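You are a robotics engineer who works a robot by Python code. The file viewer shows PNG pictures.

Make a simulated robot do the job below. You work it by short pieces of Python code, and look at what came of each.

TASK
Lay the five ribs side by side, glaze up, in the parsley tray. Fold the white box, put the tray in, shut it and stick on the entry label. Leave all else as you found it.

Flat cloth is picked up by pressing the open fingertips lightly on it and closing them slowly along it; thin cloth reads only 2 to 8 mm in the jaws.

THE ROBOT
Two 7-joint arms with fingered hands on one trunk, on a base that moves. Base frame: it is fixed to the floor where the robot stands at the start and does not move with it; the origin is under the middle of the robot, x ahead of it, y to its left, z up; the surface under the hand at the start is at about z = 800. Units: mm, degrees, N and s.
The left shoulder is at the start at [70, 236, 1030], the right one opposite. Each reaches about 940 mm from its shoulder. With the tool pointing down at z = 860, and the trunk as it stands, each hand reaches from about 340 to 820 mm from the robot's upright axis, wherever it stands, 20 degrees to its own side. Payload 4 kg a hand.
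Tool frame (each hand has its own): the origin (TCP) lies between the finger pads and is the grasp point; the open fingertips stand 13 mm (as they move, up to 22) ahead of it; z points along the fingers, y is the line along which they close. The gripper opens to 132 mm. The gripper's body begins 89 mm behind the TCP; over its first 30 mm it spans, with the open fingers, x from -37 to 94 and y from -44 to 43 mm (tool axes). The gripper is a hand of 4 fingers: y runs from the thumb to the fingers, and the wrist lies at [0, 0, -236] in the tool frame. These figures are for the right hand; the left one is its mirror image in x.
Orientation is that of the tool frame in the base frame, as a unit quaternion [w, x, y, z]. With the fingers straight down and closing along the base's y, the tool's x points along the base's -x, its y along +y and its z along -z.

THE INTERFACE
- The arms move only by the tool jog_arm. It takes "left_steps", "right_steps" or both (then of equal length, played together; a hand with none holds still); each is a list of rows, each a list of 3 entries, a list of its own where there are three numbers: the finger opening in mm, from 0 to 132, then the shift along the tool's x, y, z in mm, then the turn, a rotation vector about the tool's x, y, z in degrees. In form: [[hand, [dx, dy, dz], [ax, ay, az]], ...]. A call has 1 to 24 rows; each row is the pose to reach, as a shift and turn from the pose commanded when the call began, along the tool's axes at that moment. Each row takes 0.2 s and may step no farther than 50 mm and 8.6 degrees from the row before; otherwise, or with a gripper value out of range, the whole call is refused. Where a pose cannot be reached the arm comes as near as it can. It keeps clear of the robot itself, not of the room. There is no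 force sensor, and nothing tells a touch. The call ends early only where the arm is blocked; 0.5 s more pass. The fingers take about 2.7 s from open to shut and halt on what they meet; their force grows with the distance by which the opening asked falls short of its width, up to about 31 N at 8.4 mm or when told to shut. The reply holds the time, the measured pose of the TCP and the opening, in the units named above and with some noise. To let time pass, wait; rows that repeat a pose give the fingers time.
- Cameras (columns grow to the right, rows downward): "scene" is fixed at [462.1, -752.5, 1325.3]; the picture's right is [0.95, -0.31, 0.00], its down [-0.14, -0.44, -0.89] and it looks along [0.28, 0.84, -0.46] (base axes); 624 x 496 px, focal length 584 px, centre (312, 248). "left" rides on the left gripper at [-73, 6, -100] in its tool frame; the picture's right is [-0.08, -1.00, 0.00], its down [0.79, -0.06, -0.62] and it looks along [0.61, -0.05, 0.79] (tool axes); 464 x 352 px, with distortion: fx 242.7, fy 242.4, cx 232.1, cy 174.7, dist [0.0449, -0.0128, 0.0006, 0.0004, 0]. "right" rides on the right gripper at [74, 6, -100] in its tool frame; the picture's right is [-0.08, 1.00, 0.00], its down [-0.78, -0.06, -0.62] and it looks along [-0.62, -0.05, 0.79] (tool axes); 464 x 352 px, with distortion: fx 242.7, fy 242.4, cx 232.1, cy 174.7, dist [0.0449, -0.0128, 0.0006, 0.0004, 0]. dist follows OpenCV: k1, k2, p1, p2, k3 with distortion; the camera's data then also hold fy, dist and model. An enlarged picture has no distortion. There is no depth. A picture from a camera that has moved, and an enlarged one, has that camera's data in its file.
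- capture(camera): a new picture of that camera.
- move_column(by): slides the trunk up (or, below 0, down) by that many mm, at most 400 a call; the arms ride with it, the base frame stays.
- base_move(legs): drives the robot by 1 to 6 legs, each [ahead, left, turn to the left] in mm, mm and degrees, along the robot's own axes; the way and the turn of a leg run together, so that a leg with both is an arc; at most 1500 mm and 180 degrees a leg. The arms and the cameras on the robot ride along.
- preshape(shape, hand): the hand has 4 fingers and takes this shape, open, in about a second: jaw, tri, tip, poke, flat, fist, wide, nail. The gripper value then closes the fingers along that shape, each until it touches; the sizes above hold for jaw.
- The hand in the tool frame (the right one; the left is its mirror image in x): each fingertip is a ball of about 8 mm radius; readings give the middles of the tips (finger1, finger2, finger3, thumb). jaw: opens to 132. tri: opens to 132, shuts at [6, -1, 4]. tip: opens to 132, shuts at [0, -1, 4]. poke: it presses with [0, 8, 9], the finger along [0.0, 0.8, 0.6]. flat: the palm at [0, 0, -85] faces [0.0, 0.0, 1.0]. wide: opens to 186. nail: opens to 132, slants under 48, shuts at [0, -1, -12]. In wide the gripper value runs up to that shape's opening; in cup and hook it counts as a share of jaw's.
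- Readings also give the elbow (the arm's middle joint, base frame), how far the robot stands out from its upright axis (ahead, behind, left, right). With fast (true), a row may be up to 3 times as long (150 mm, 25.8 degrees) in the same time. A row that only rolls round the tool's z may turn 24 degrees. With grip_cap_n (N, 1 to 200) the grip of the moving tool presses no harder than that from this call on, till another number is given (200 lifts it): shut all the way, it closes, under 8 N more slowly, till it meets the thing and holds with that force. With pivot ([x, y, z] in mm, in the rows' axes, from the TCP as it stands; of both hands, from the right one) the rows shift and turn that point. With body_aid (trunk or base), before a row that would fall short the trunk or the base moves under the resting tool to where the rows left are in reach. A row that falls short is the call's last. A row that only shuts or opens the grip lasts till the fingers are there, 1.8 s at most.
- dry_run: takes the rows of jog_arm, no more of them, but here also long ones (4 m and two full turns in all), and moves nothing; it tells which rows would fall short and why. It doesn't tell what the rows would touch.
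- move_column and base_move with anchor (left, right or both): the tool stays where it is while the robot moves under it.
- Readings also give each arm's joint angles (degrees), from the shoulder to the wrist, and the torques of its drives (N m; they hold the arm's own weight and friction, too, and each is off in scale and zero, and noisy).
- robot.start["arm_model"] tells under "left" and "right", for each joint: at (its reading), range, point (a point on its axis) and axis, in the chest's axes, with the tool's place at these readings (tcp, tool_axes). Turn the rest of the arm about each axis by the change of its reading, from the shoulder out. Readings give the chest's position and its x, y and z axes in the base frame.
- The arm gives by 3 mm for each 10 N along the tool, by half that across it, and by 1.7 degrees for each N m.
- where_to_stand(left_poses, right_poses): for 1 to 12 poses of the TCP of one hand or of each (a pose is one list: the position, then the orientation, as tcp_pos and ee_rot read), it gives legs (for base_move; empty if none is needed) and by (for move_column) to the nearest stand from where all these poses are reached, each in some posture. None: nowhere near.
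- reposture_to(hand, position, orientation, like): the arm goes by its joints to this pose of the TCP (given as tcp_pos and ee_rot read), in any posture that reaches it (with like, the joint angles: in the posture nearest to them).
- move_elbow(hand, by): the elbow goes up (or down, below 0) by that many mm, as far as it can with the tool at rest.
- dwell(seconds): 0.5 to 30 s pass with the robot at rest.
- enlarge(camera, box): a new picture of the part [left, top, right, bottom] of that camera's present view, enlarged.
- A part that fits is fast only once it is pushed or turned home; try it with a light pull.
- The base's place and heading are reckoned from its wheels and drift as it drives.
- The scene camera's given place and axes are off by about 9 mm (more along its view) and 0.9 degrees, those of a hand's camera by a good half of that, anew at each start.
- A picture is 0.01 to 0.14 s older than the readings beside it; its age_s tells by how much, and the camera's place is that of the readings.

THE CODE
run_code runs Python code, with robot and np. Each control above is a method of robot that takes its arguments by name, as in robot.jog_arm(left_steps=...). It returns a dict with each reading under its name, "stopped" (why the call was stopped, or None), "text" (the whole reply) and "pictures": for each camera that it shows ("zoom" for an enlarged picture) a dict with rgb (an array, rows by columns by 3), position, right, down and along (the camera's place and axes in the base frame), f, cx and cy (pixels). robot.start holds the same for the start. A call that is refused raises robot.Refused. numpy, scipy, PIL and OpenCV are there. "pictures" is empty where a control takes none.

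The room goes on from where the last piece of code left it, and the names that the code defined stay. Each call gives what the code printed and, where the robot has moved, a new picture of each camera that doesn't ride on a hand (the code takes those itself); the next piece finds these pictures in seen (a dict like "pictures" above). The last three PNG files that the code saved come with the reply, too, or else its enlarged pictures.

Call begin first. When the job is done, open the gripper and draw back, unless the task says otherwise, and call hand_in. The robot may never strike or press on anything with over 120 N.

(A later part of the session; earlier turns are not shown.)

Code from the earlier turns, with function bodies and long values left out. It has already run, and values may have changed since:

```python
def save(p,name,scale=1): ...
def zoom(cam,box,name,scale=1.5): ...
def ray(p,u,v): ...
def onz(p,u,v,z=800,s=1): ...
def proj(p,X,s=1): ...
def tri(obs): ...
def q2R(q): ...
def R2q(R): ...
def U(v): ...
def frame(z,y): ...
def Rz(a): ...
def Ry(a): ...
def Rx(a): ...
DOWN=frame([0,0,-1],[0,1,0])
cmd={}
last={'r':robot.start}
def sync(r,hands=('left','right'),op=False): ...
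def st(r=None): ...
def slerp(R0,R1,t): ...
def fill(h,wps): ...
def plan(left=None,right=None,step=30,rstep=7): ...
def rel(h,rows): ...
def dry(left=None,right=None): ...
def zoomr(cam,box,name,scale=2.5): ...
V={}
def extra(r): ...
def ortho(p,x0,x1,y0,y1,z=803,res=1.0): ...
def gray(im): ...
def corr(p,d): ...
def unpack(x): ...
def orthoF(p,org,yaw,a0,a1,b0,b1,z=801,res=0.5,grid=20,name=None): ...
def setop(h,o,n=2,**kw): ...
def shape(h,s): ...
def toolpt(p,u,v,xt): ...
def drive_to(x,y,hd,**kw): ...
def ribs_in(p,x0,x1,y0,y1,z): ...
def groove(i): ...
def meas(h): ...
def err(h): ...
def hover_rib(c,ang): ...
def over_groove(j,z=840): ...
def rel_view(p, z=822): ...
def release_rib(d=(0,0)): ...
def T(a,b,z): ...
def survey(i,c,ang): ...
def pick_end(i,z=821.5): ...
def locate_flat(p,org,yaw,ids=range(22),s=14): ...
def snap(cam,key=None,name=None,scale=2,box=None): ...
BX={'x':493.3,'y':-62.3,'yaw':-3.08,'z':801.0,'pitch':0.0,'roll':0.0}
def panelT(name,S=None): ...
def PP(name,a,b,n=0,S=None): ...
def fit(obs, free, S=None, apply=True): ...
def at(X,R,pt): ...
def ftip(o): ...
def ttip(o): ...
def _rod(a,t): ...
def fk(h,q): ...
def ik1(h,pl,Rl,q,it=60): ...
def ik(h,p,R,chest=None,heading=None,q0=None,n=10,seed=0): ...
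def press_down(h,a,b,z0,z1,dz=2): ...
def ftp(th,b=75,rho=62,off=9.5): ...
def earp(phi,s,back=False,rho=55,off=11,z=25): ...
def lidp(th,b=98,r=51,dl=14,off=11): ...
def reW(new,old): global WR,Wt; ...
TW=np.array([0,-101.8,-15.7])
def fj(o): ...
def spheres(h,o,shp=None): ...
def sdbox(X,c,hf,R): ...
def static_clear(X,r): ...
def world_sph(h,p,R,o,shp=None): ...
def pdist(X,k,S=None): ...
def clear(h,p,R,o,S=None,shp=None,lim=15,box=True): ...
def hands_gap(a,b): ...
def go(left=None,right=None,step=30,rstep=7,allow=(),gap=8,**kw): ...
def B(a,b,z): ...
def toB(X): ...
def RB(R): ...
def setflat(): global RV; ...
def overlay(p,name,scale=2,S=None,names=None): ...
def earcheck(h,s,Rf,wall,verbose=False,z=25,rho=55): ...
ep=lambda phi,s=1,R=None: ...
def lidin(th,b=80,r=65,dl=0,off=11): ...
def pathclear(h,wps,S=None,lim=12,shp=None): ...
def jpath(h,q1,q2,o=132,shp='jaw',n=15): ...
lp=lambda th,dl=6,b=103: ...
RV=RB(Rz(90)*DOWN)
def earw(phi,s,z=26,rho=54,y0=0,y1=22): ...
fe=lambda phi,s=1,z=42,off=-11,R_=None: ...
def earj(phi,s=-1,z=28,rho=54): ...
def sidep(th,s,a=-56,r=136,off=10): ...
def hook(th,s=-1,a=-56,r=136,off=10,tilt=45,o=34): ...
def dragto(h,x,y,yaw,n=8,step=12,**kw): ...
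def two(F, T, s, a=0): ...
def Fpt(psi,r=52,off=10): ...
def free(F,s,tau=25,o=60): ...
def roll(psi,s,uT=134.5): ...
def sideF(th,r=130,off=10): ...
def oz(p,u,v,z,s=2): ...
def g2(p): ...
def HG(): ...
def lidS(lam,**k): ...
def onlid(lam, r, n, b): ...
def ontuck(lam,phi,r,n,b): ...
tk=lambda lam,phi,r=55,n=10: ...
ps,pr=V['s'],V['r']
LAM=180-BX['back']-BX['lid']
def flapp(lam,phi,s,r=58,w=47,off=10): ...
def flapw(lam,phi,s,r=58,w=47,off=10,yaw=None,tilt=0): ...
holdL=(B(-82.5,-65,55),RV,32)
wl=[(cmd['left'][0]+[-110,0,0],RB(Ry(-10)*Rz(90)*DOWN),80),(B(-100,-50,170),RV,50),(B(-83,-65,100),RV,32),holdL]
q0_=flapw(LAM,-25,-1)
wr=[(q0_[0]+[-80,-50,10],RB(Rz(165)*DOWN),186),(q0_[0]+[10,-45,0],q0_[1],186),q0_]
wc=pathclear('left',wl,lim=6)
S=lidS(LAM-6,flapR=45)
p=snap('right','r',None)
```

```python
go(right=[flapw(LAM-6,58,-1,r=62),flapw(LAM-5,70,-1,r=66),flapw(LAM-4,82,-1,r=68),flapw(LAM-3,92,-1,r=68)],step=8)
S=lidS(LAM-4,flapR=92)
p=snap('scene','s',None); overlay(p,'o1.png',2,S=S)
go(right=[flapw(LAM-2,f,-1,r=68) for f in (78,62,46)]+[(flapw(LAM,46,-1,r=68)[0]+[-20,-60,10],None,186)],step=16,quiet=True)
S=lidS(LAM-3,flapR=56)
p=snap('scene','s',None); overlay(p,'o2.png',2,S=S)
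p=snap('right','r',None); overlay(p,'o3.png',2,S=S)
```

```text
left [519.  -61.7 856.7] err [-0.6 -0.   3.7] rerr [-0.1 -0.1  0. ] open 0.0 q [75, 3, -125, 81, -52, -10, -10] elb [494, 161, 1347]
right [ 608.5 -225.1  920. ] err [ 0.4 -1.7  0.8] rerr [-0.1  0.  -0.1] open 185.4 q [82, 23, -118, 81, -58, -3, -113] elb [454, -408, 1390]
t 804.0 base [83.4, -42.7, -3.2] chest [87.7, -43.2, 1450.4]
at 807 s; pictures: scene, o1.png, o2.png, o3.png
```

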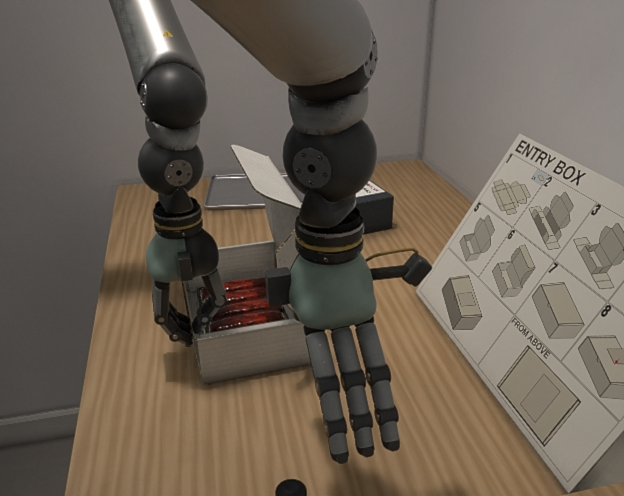

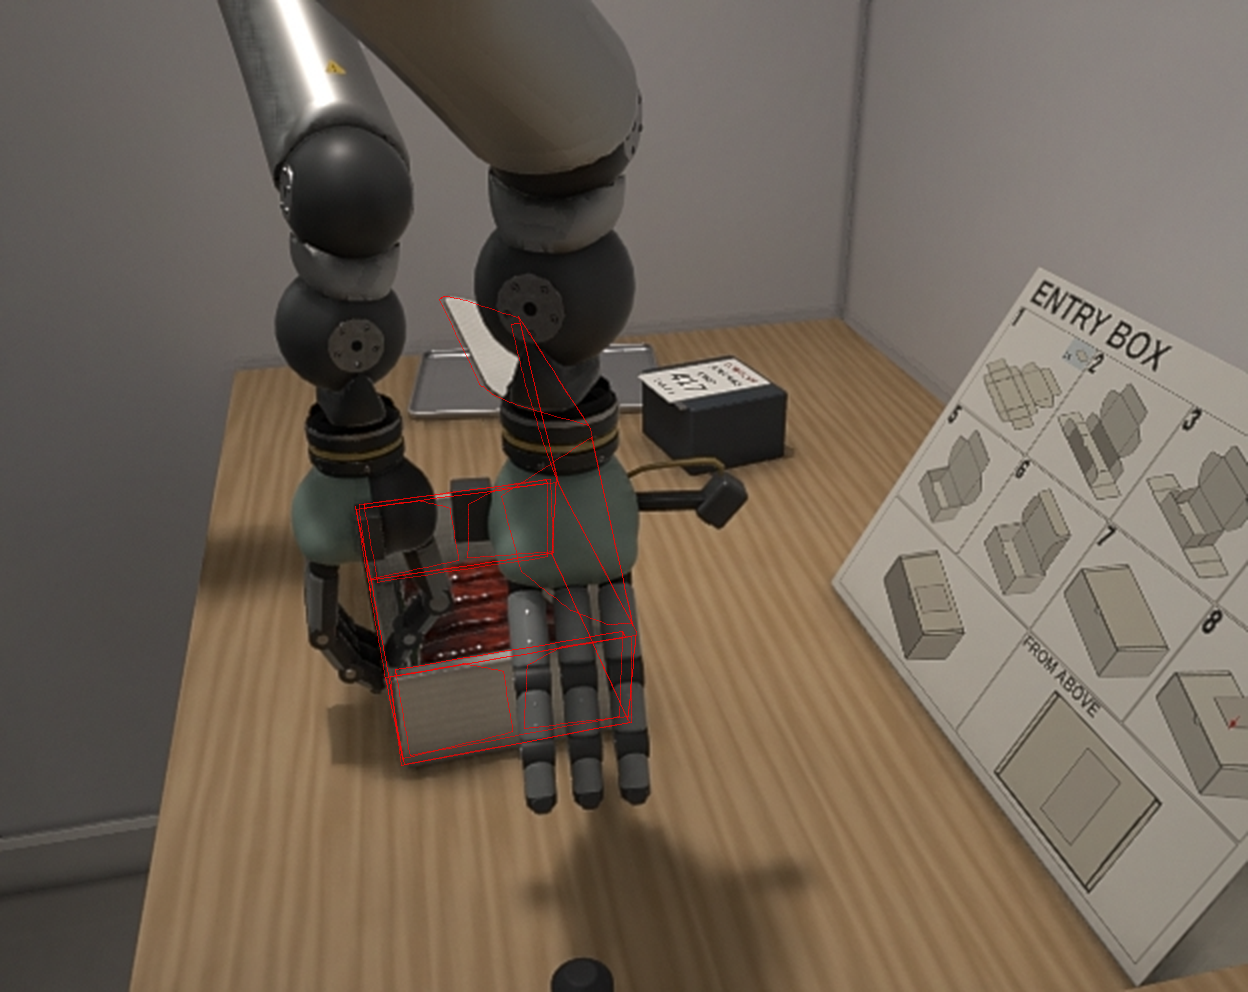

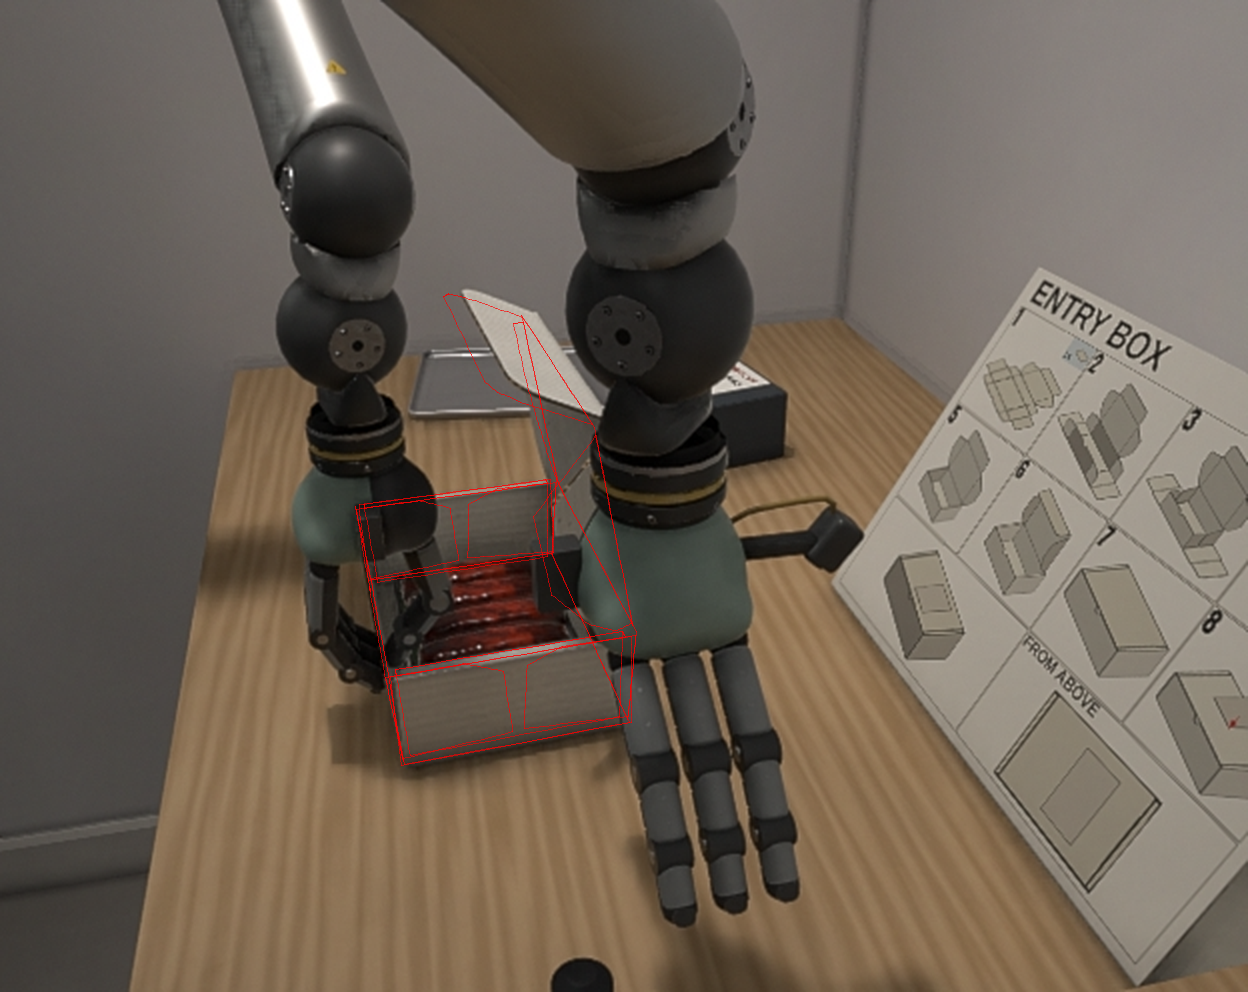

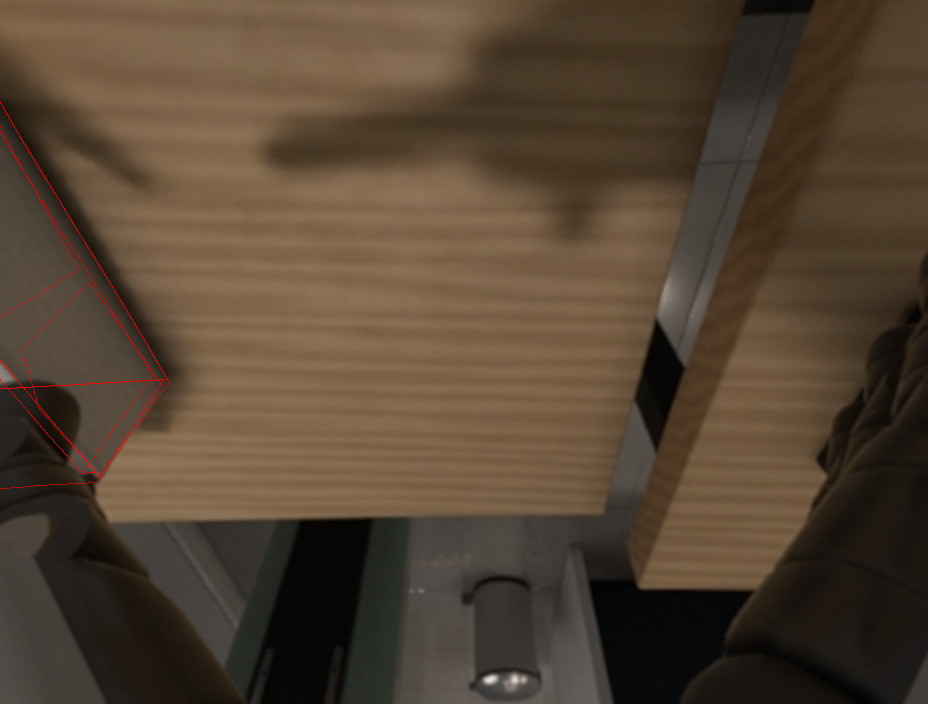

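```python
BX.update(flapR=55)
go(left=[(holdL[0],RV,32)]*3,quiet=True)
q0_=flapw(LAM,-25,1)
wl=[(B(-83,-65,105),RV,32),(B(-95,120,125),RV,70),(B(-40,260,125),RB(Rz(45)*DOWN),110)]
wc=pathclear('left',wl,lim=6); assert not wc
go(left=wl,step=28,quiet=True)
shape('left','wide')
wl=[(q0_[0]+[-70,50,10],RB(Rz(12)*DOWN),186),(q0_[0]+[10,35,0],q0_[1],186),q0_]
wc=pathclear('left',wl,lim=8); assert not wc
go(left=wl,step=25,quiet=True)
go(right=[(B(-70,-290,135),RB(Rz(135)*DOWN),186)],quiet=True)
shape('right','jaw')
holdR=(B(-82.5,65,55),RV,32)
wr=[(B(-100,-150,135),RV,80),(B(-90,40,125),RV,40),(B(-83,65,100),RV,32),holdR]
wc=pathclear('right',wr,lim=6); assert not wc
go(right=wr,step=25)
p=snap('right','r',None); overlay(p,'o3.png',2)
p=snap('left','l',None); overlay(p,'o2.png',2)
p=snap('scene','s',None); overlay(p,'o1.png',2)
```

```text
path 28 {}
path 16 {}
path 30 {}
left [744.3 245.2 922. ] err [1.2 0.8 1.7] rerr [-0.3  0.2 -0.2] open 185.3 q [83, 23, -132, 49, -50, 22, -153] elb [493, 287, 1388]
right [526.8  67.2 856.8] err [ 0.8 -1.   0.8] rerr [-0.3  0.   0. ] open 32.4 q [65, -17, -112, 52, -64, -10, -19] elb [432, -166, 1299]
t 825.1 base [83.5, -42.6, -3.2] chest [87.1, -40.4, 1447.9]
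at 825 s; pictures: scene, o3.png, o2.png, o1.png
```

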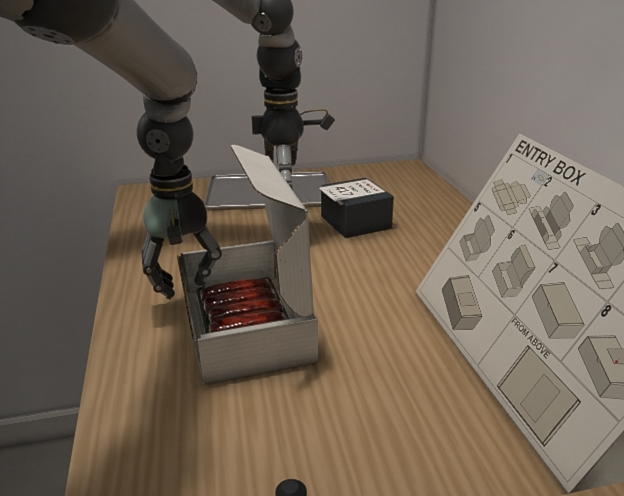

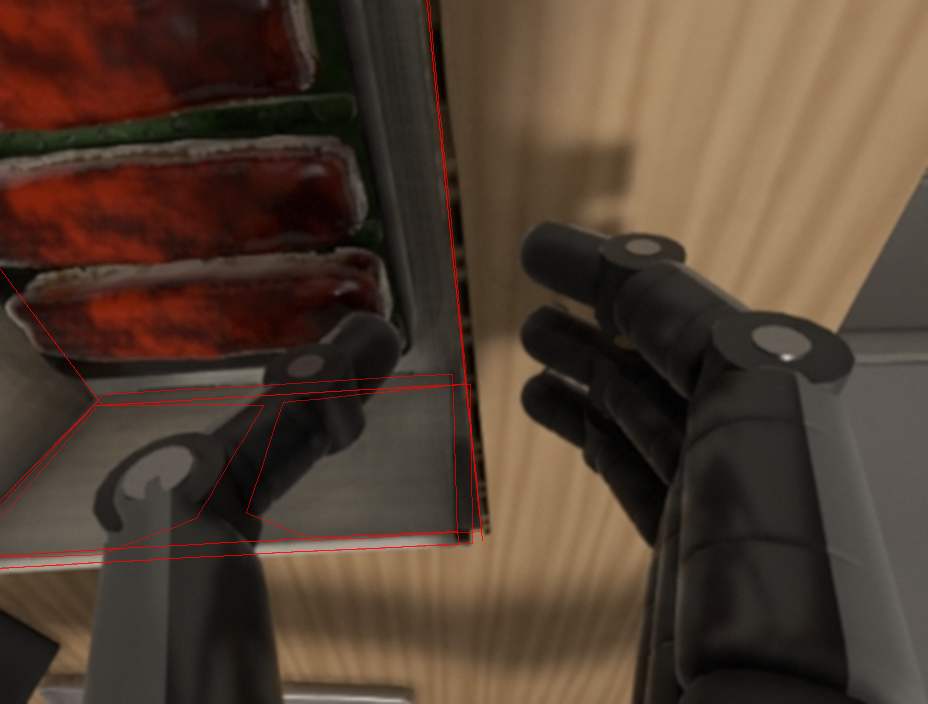

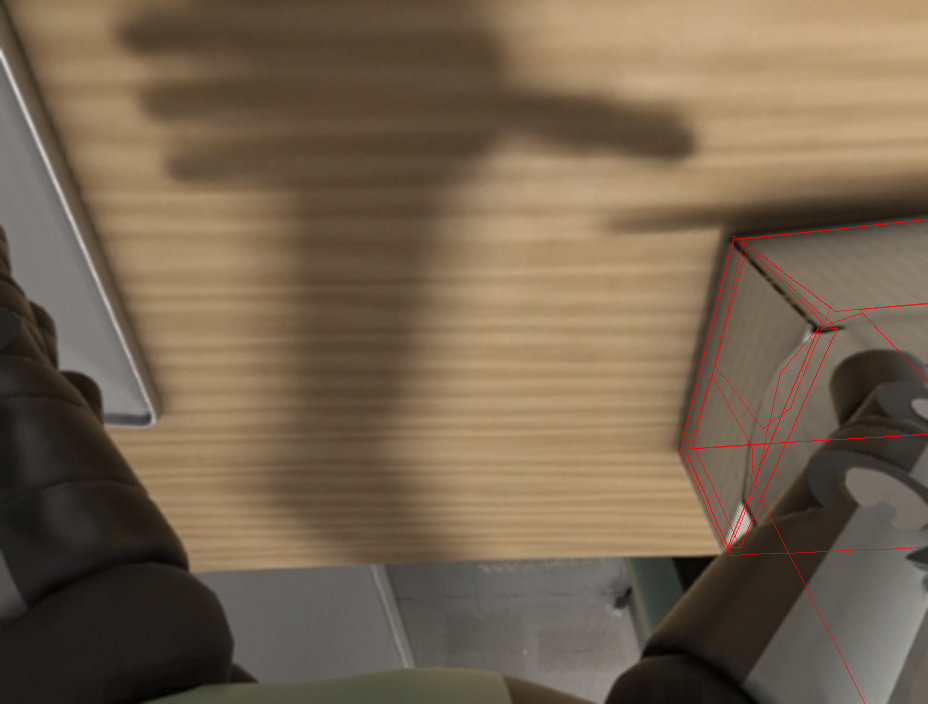

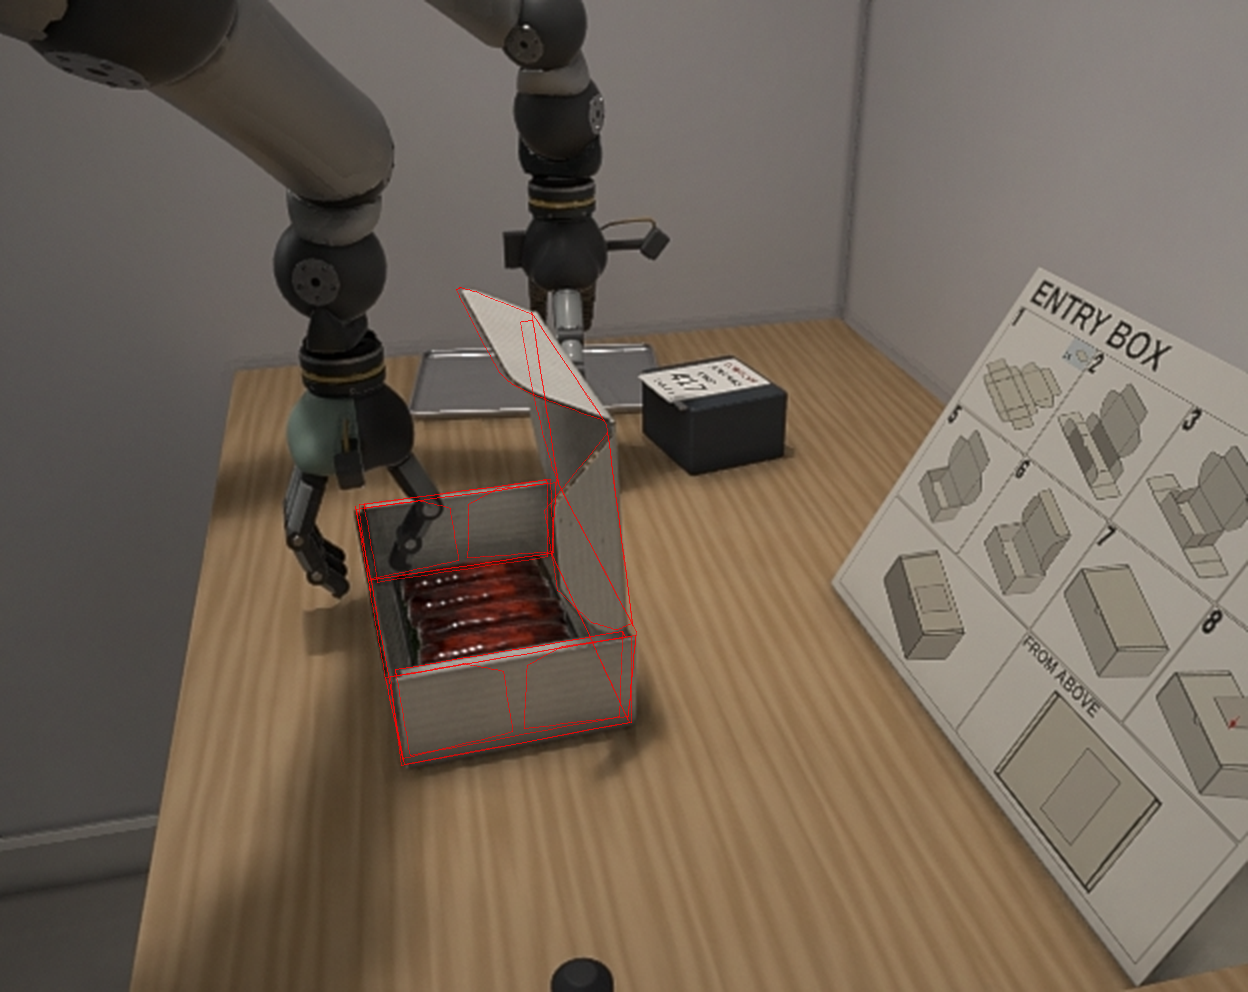

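```python
setop('right',0,2,grip_cap_n=200)
go(right=[(holdR[0]+[0,0,-3],RV,0)],quiet=True)
go(left=[flapw(LAM,f,1) for f in (-10,5)]+[flapw(LAM-4,f,1) for f in (15,30)]+[flapw(LAM-6,45,1),flapw(LAM-6,58,1,r=62),flapw(LAM-5,70,1,r=66),flapw(LAM-4,82,1,r=68),flapw(LAM-3,92,1,r=68)],step=9)
S=lidS(LAM-4,flapL=92)
p=snap('scene','s',None); overlay(p,'o1.png',2,S=S)
go(left=[flapw(LAM-2,f,1,r=68) for f in (78,62,46)]+[(flapw(LAM,46,1,r=68)[0]+[-20,40,20],None,186)],step=16,quiet=True)
go(right=[(holdR[0],RV,32)]*3,quiet=True)
BX.update(flapL=55)
wr=[(B(-83,65,105),RV,32),(B(-100,-120,125),RV,70),(B(-60,-260,135),RB(Rz(135)*DOWN),110)]
wc=pathclear('right',wr,lim=6); assert not wc
go(right=wr,step=28,quiet=True); shape('right','wide')
p=snap('scene','s',None); overlay(p,'o2.png',2)
p=snap('right','r',None); overlay(p,'o3.png',2)
```

```text
left [629.1 222.9 920.5] err [-0.7  2.5  1.3] rerr [-0.2  0.2 -0.2] open 185.3 q [85, 39, -124, 84, -53, 0, -126] elb [459, 372, 1408]
right [527.3  67.6 856.9] err [ 1.3 -0.6  3.9] rerr [-0.3  0.  -0.1] open 0.0 q [65, -17, -113, 51, -64, -10, -19] elb [433, -168, 1302]
t 832.3 base [83.4, -42.6, -3.2] chest [86.5, -39.4, 1446.3]
path 27 {}
at 842 s; pictures: scene, o1.png, o2.png, o3.png
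```

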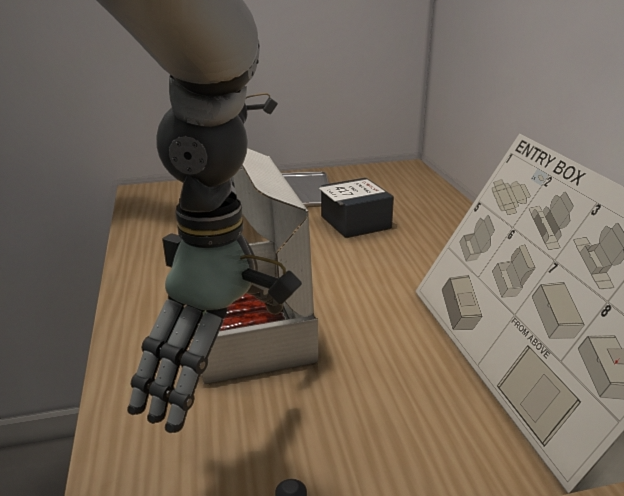

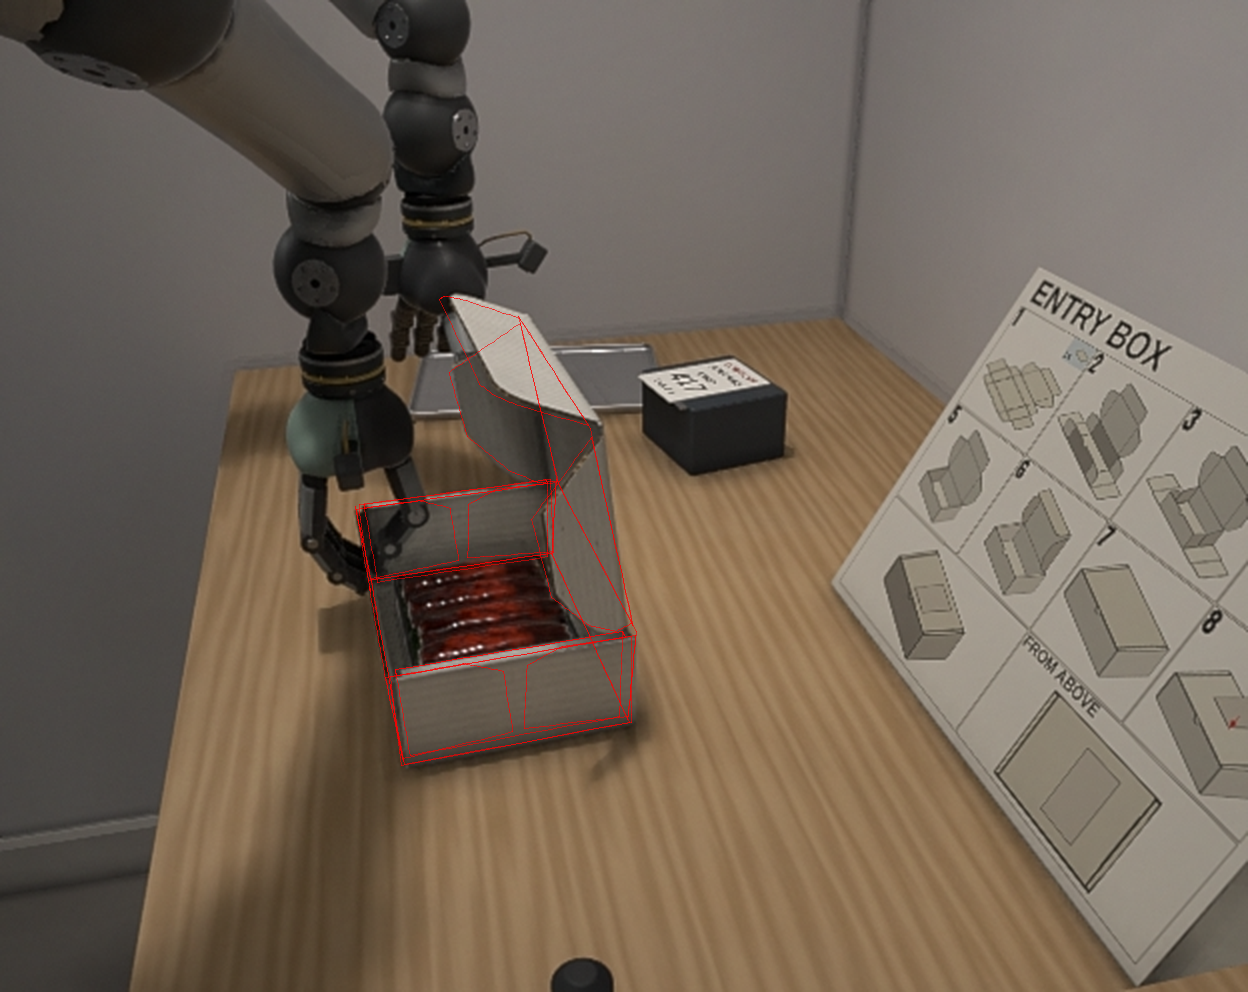

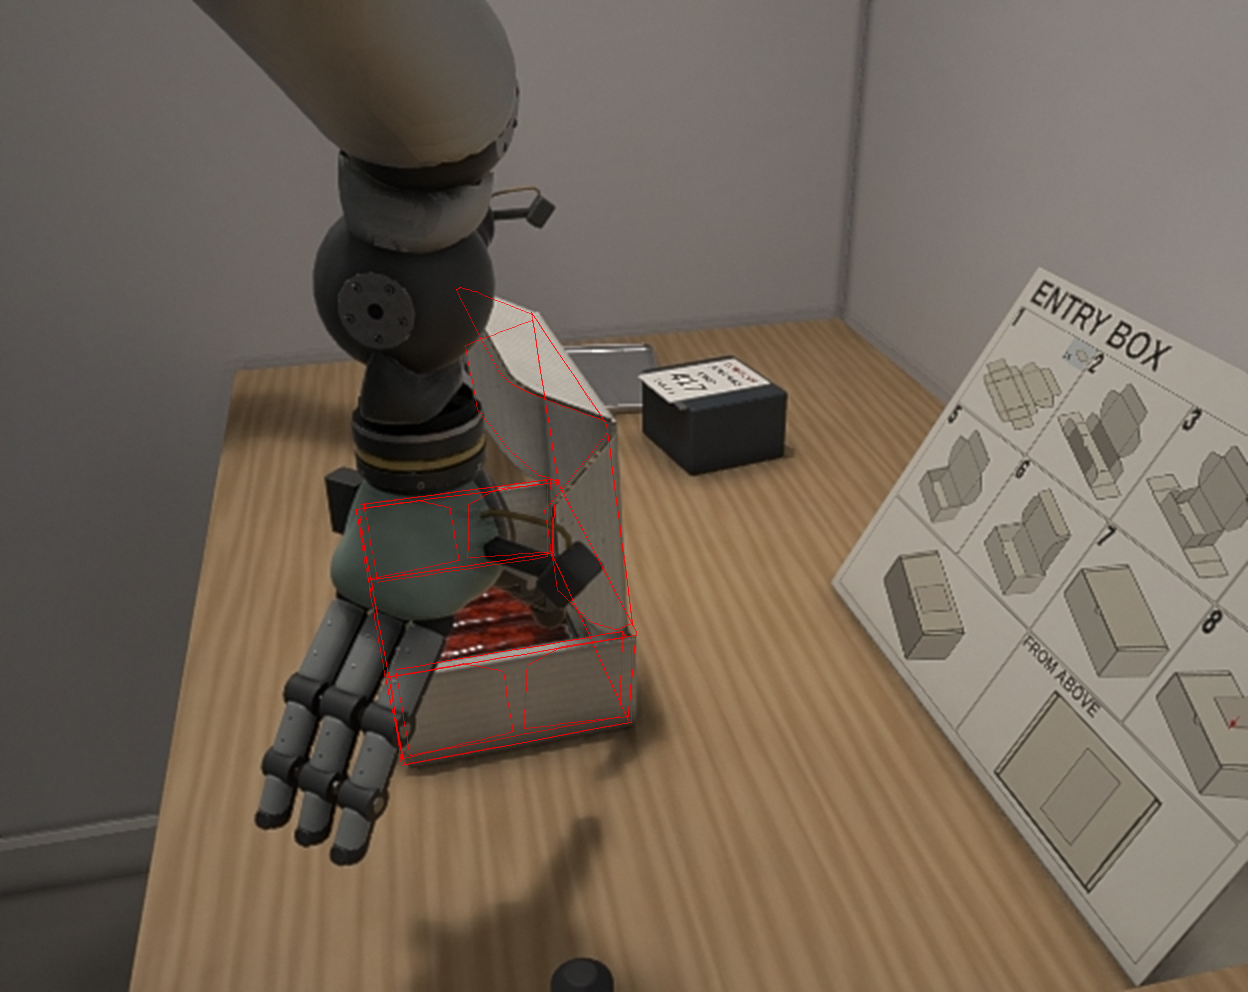

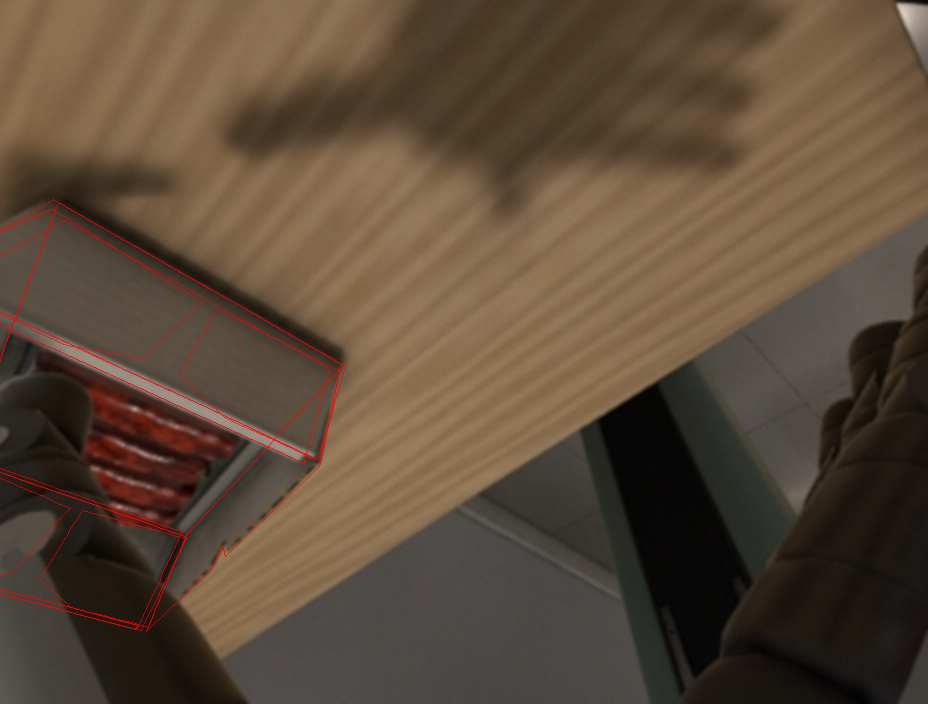

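```python
LAM=84.5; BX.update(lid=180-BX['back']-LAM)
sq=lambda lam,phi,s,off=10:flapw(lam,phi,s,r=113,w=40,off=off,yaw=10)
wl=[sq(LAM,55,1,50),sq(LAM,55,1,16)]; wr=[sq(LAM,55,-1,50),sq(LAM,55,-1,16)]
wr[0]=(wr[0][0]+[-30,-20,0],wr[0][1],186)
wc=pathclear('left',wl,lim=3); wc2=pathclear('right',wr,lim=3); assert not wc and not wc2
go(left=wl,right=wr,step=20,quiet=True)
seq=[(LAM,60),(LAM-1,68),(LAM-2,76),(LAM-3,84),(LAM-4,90),(LAM-4,95)]
go(left=[sq(l,f,1) for l,f in seq],right=[sq(l,f,-1) for l,f in seq],step=7)
S=lidS(LAM-4,flapL=95,flapR=95)
p=snap('scene','s',None); overlay(p,'o1.png',2,S=S)
p=snap('left','l',None); overlay(p,'o2.png',2,S=S)
p=snap('right','r',None); overlay(p,'o3.png',2,S=S)
```

```text
path 6 {}
path 11 {}
left [626.3 219.7 965.9] err [1.4 1.5 1.7] rerr [0.1 0.  0.3] open 185.3 q [90, 42, -122, 91, -58, 0, -121] elb [454, 388, 1430]
right [ 603.6 -221.4  965.7] err [ 0.2 -0.7  1.5] rerr [-0.4  0.3 -0.1] open 185.7 q [90, 24, -122, 89, -59, 0, -105] elb [460, -416, 1428]
t 846.2 base [83.5, -42.6, -3.2] chest [88.2, -41.7, 1445.2]
at 846 s; pictures: scene, o1.png, o2.png, o3.png
```

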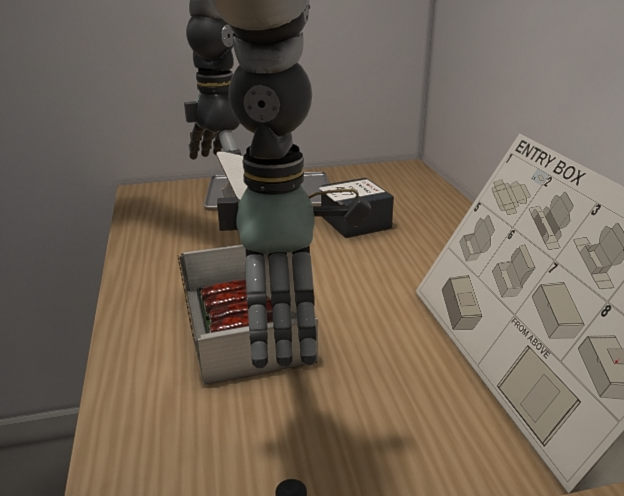

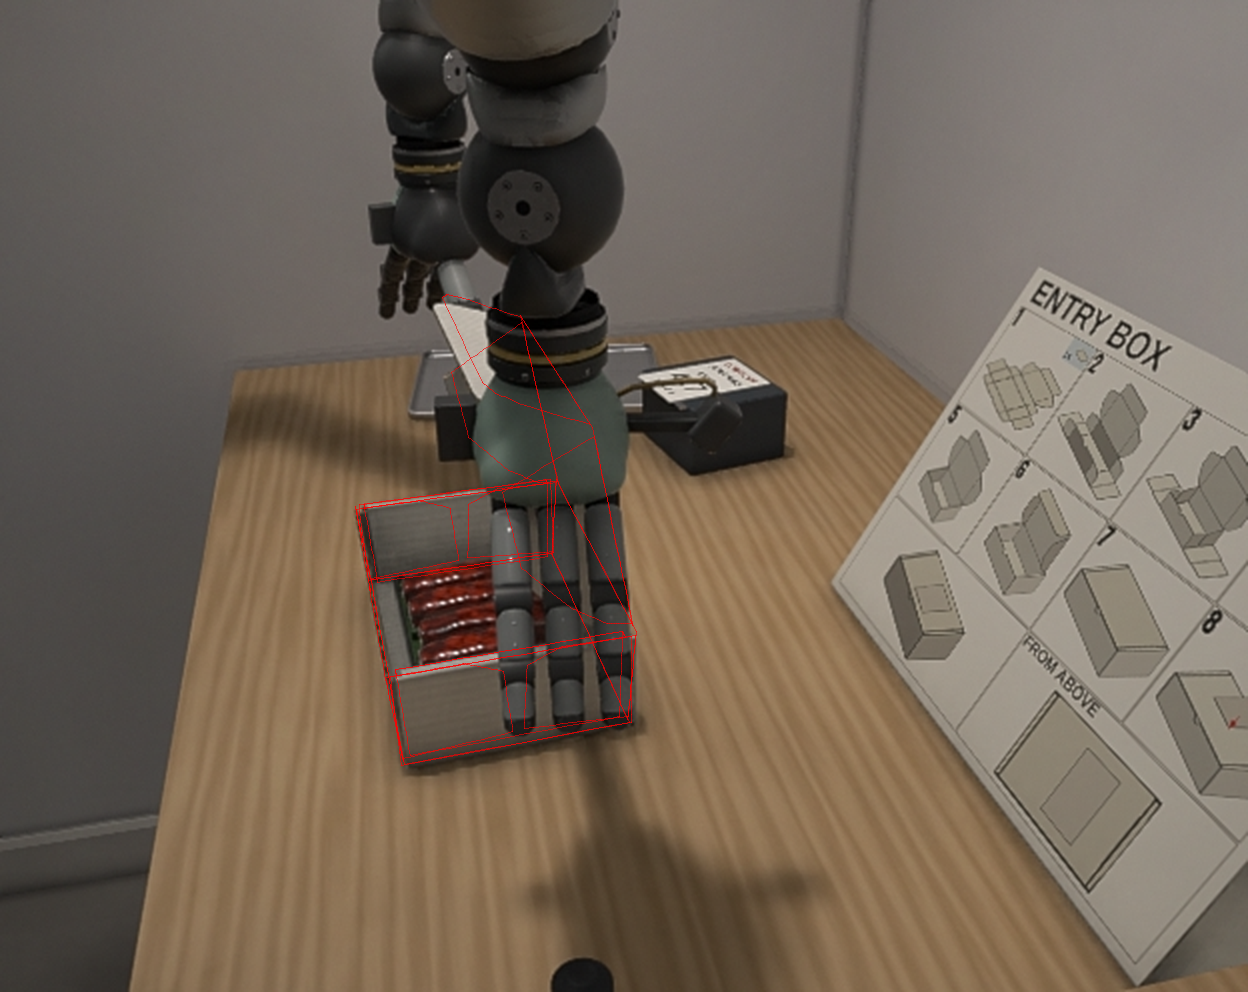

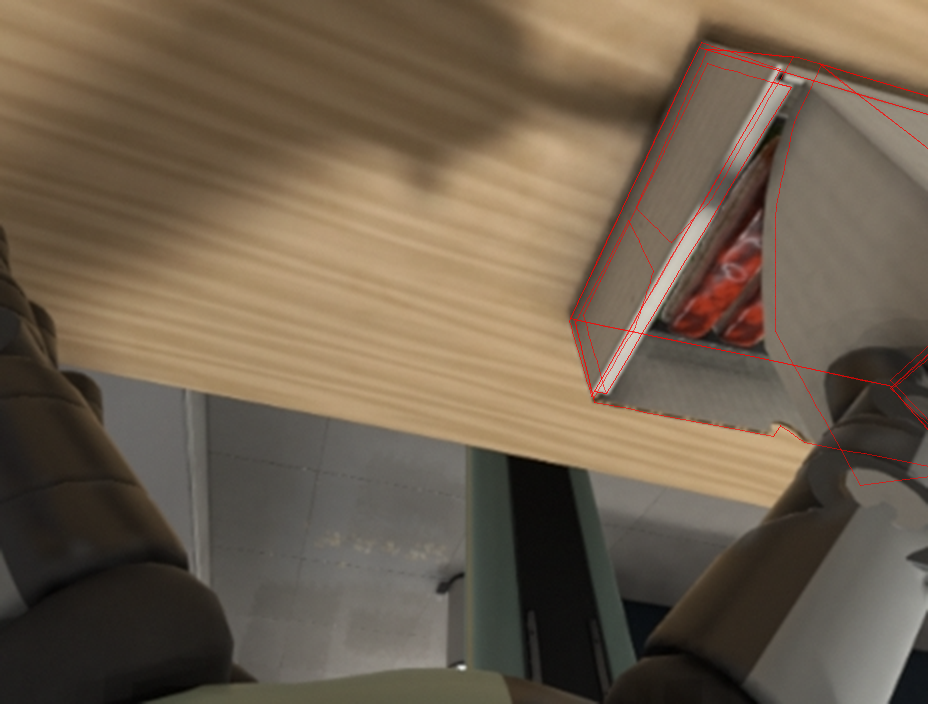

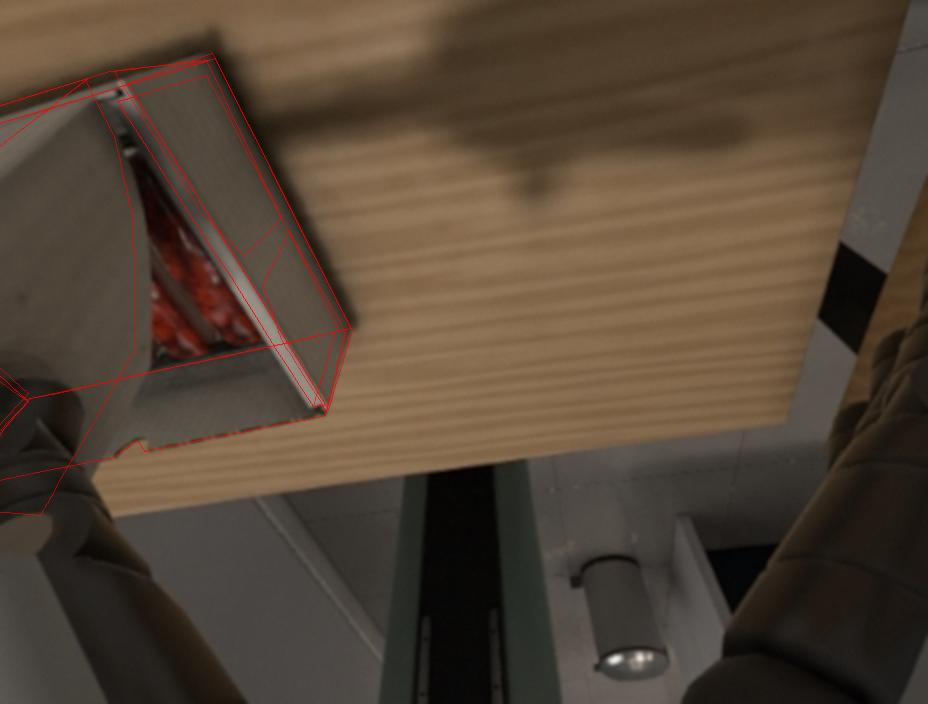

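```python
BX.update(lidS(LAM-4,flapL=93,flapR=93))
fit([(V['l'],2,'flapL',220,177,764,345),(V['r'],2,'flapR',220,-177,153,360),(V['s'],2,'tuck',376,88,434,306)],['lid','flapL','flapR'])
print(180-BX['back']-BX['lid']); overlay(V['l'],'o2.png',2); overlay(V['r'],'o3.png',2)
```

```text
{'lid': 17.2, 'flapL': 95.1, 'flapR': 92.9} res [ 1.  -6.8 -1.  -5.4 -1.4 -0.8]
77.8
at 846 s; pictures: o2.png, o3.png
```

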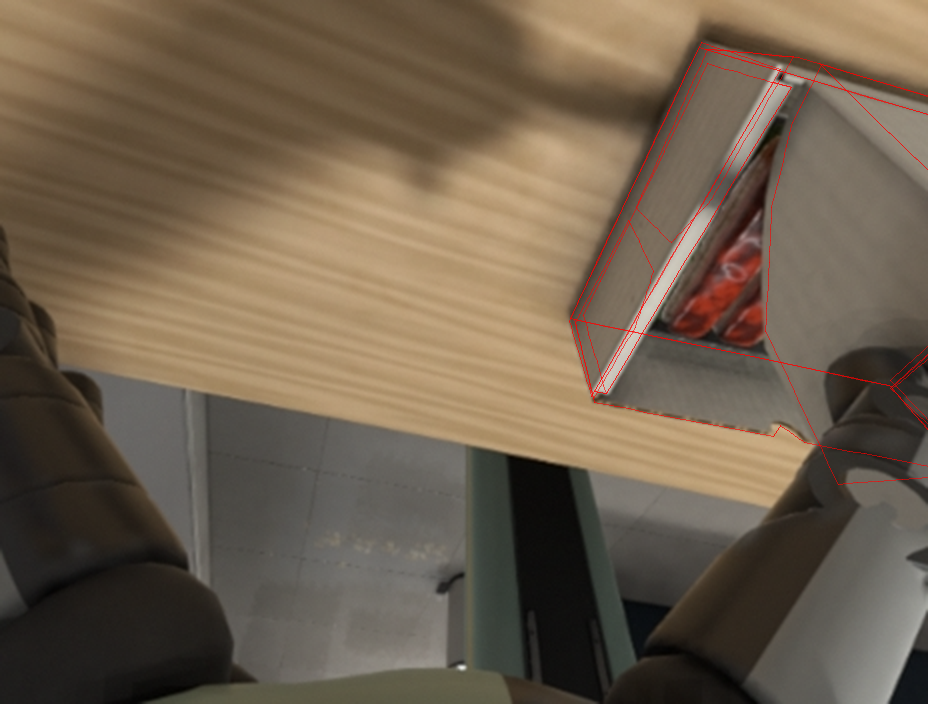

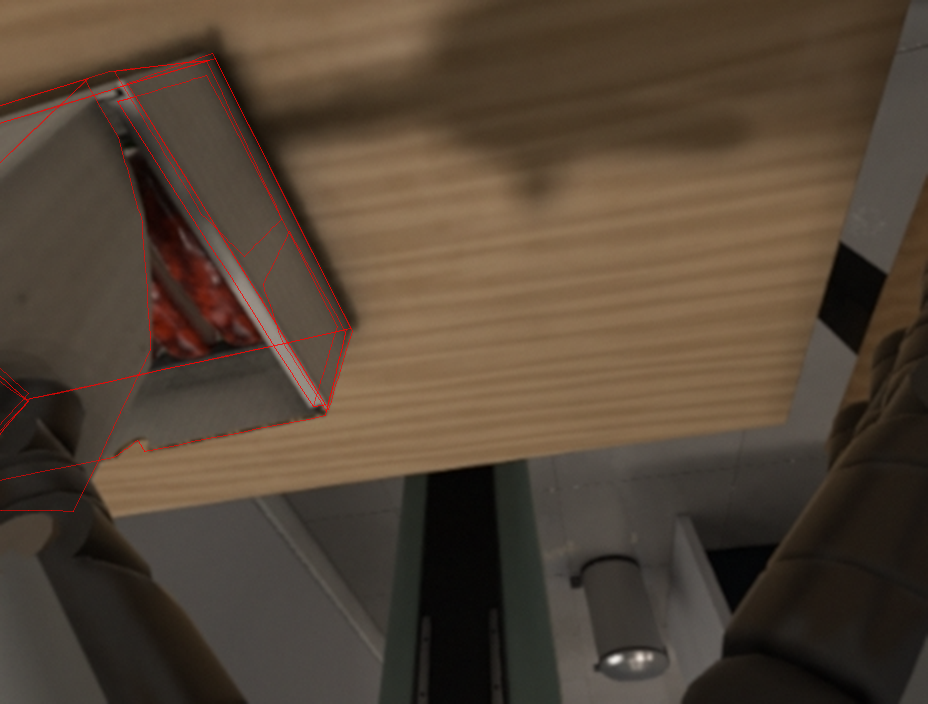

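```python
sq2=lambda lam,s,r=112,w=40,phi=96:flapw(lam,phi,s,r=r,w=w,off=10,yaw=10)
seq=[76,71,66,61,56]
go(left=[sq2(l,1) for l in seq],right=[sq2(l,-1) for l in seq],step=6)
S=lidS(56,flapL=95,flapR=95)
p=snap('scene','s',None); overlay(p,'o1.png',2,S=S)
p=snap('left','l',None); overlay(p,'o2.png',2,S=S)
p=snap('right','r',None); overlay(p,'o3.png',2,S=S)
```

```text
left [587.7 218.9 930.1] err [ 0.5 -0.5  0.6] rerr [ 0.   0.  -0.1] open 185.3 q [86, 44, -123, 95, -55, -6, -120] elb [440, 399, 1410]
right [ 565.3 -218.4  929.9] err [-0.5 -0.2  0.4] rerr [-0.3  0.2  0.2] open 186.0 q [86, 25, -123, 93, -56, -6, -103] elb [453, -421, 1408]
t 848.8 base [83.5, -42.6, -3.2] chest [87.2, -42.0, 1446.1]
at 849 s; pictures: scene, o1.png, o2.png, o3.png
```

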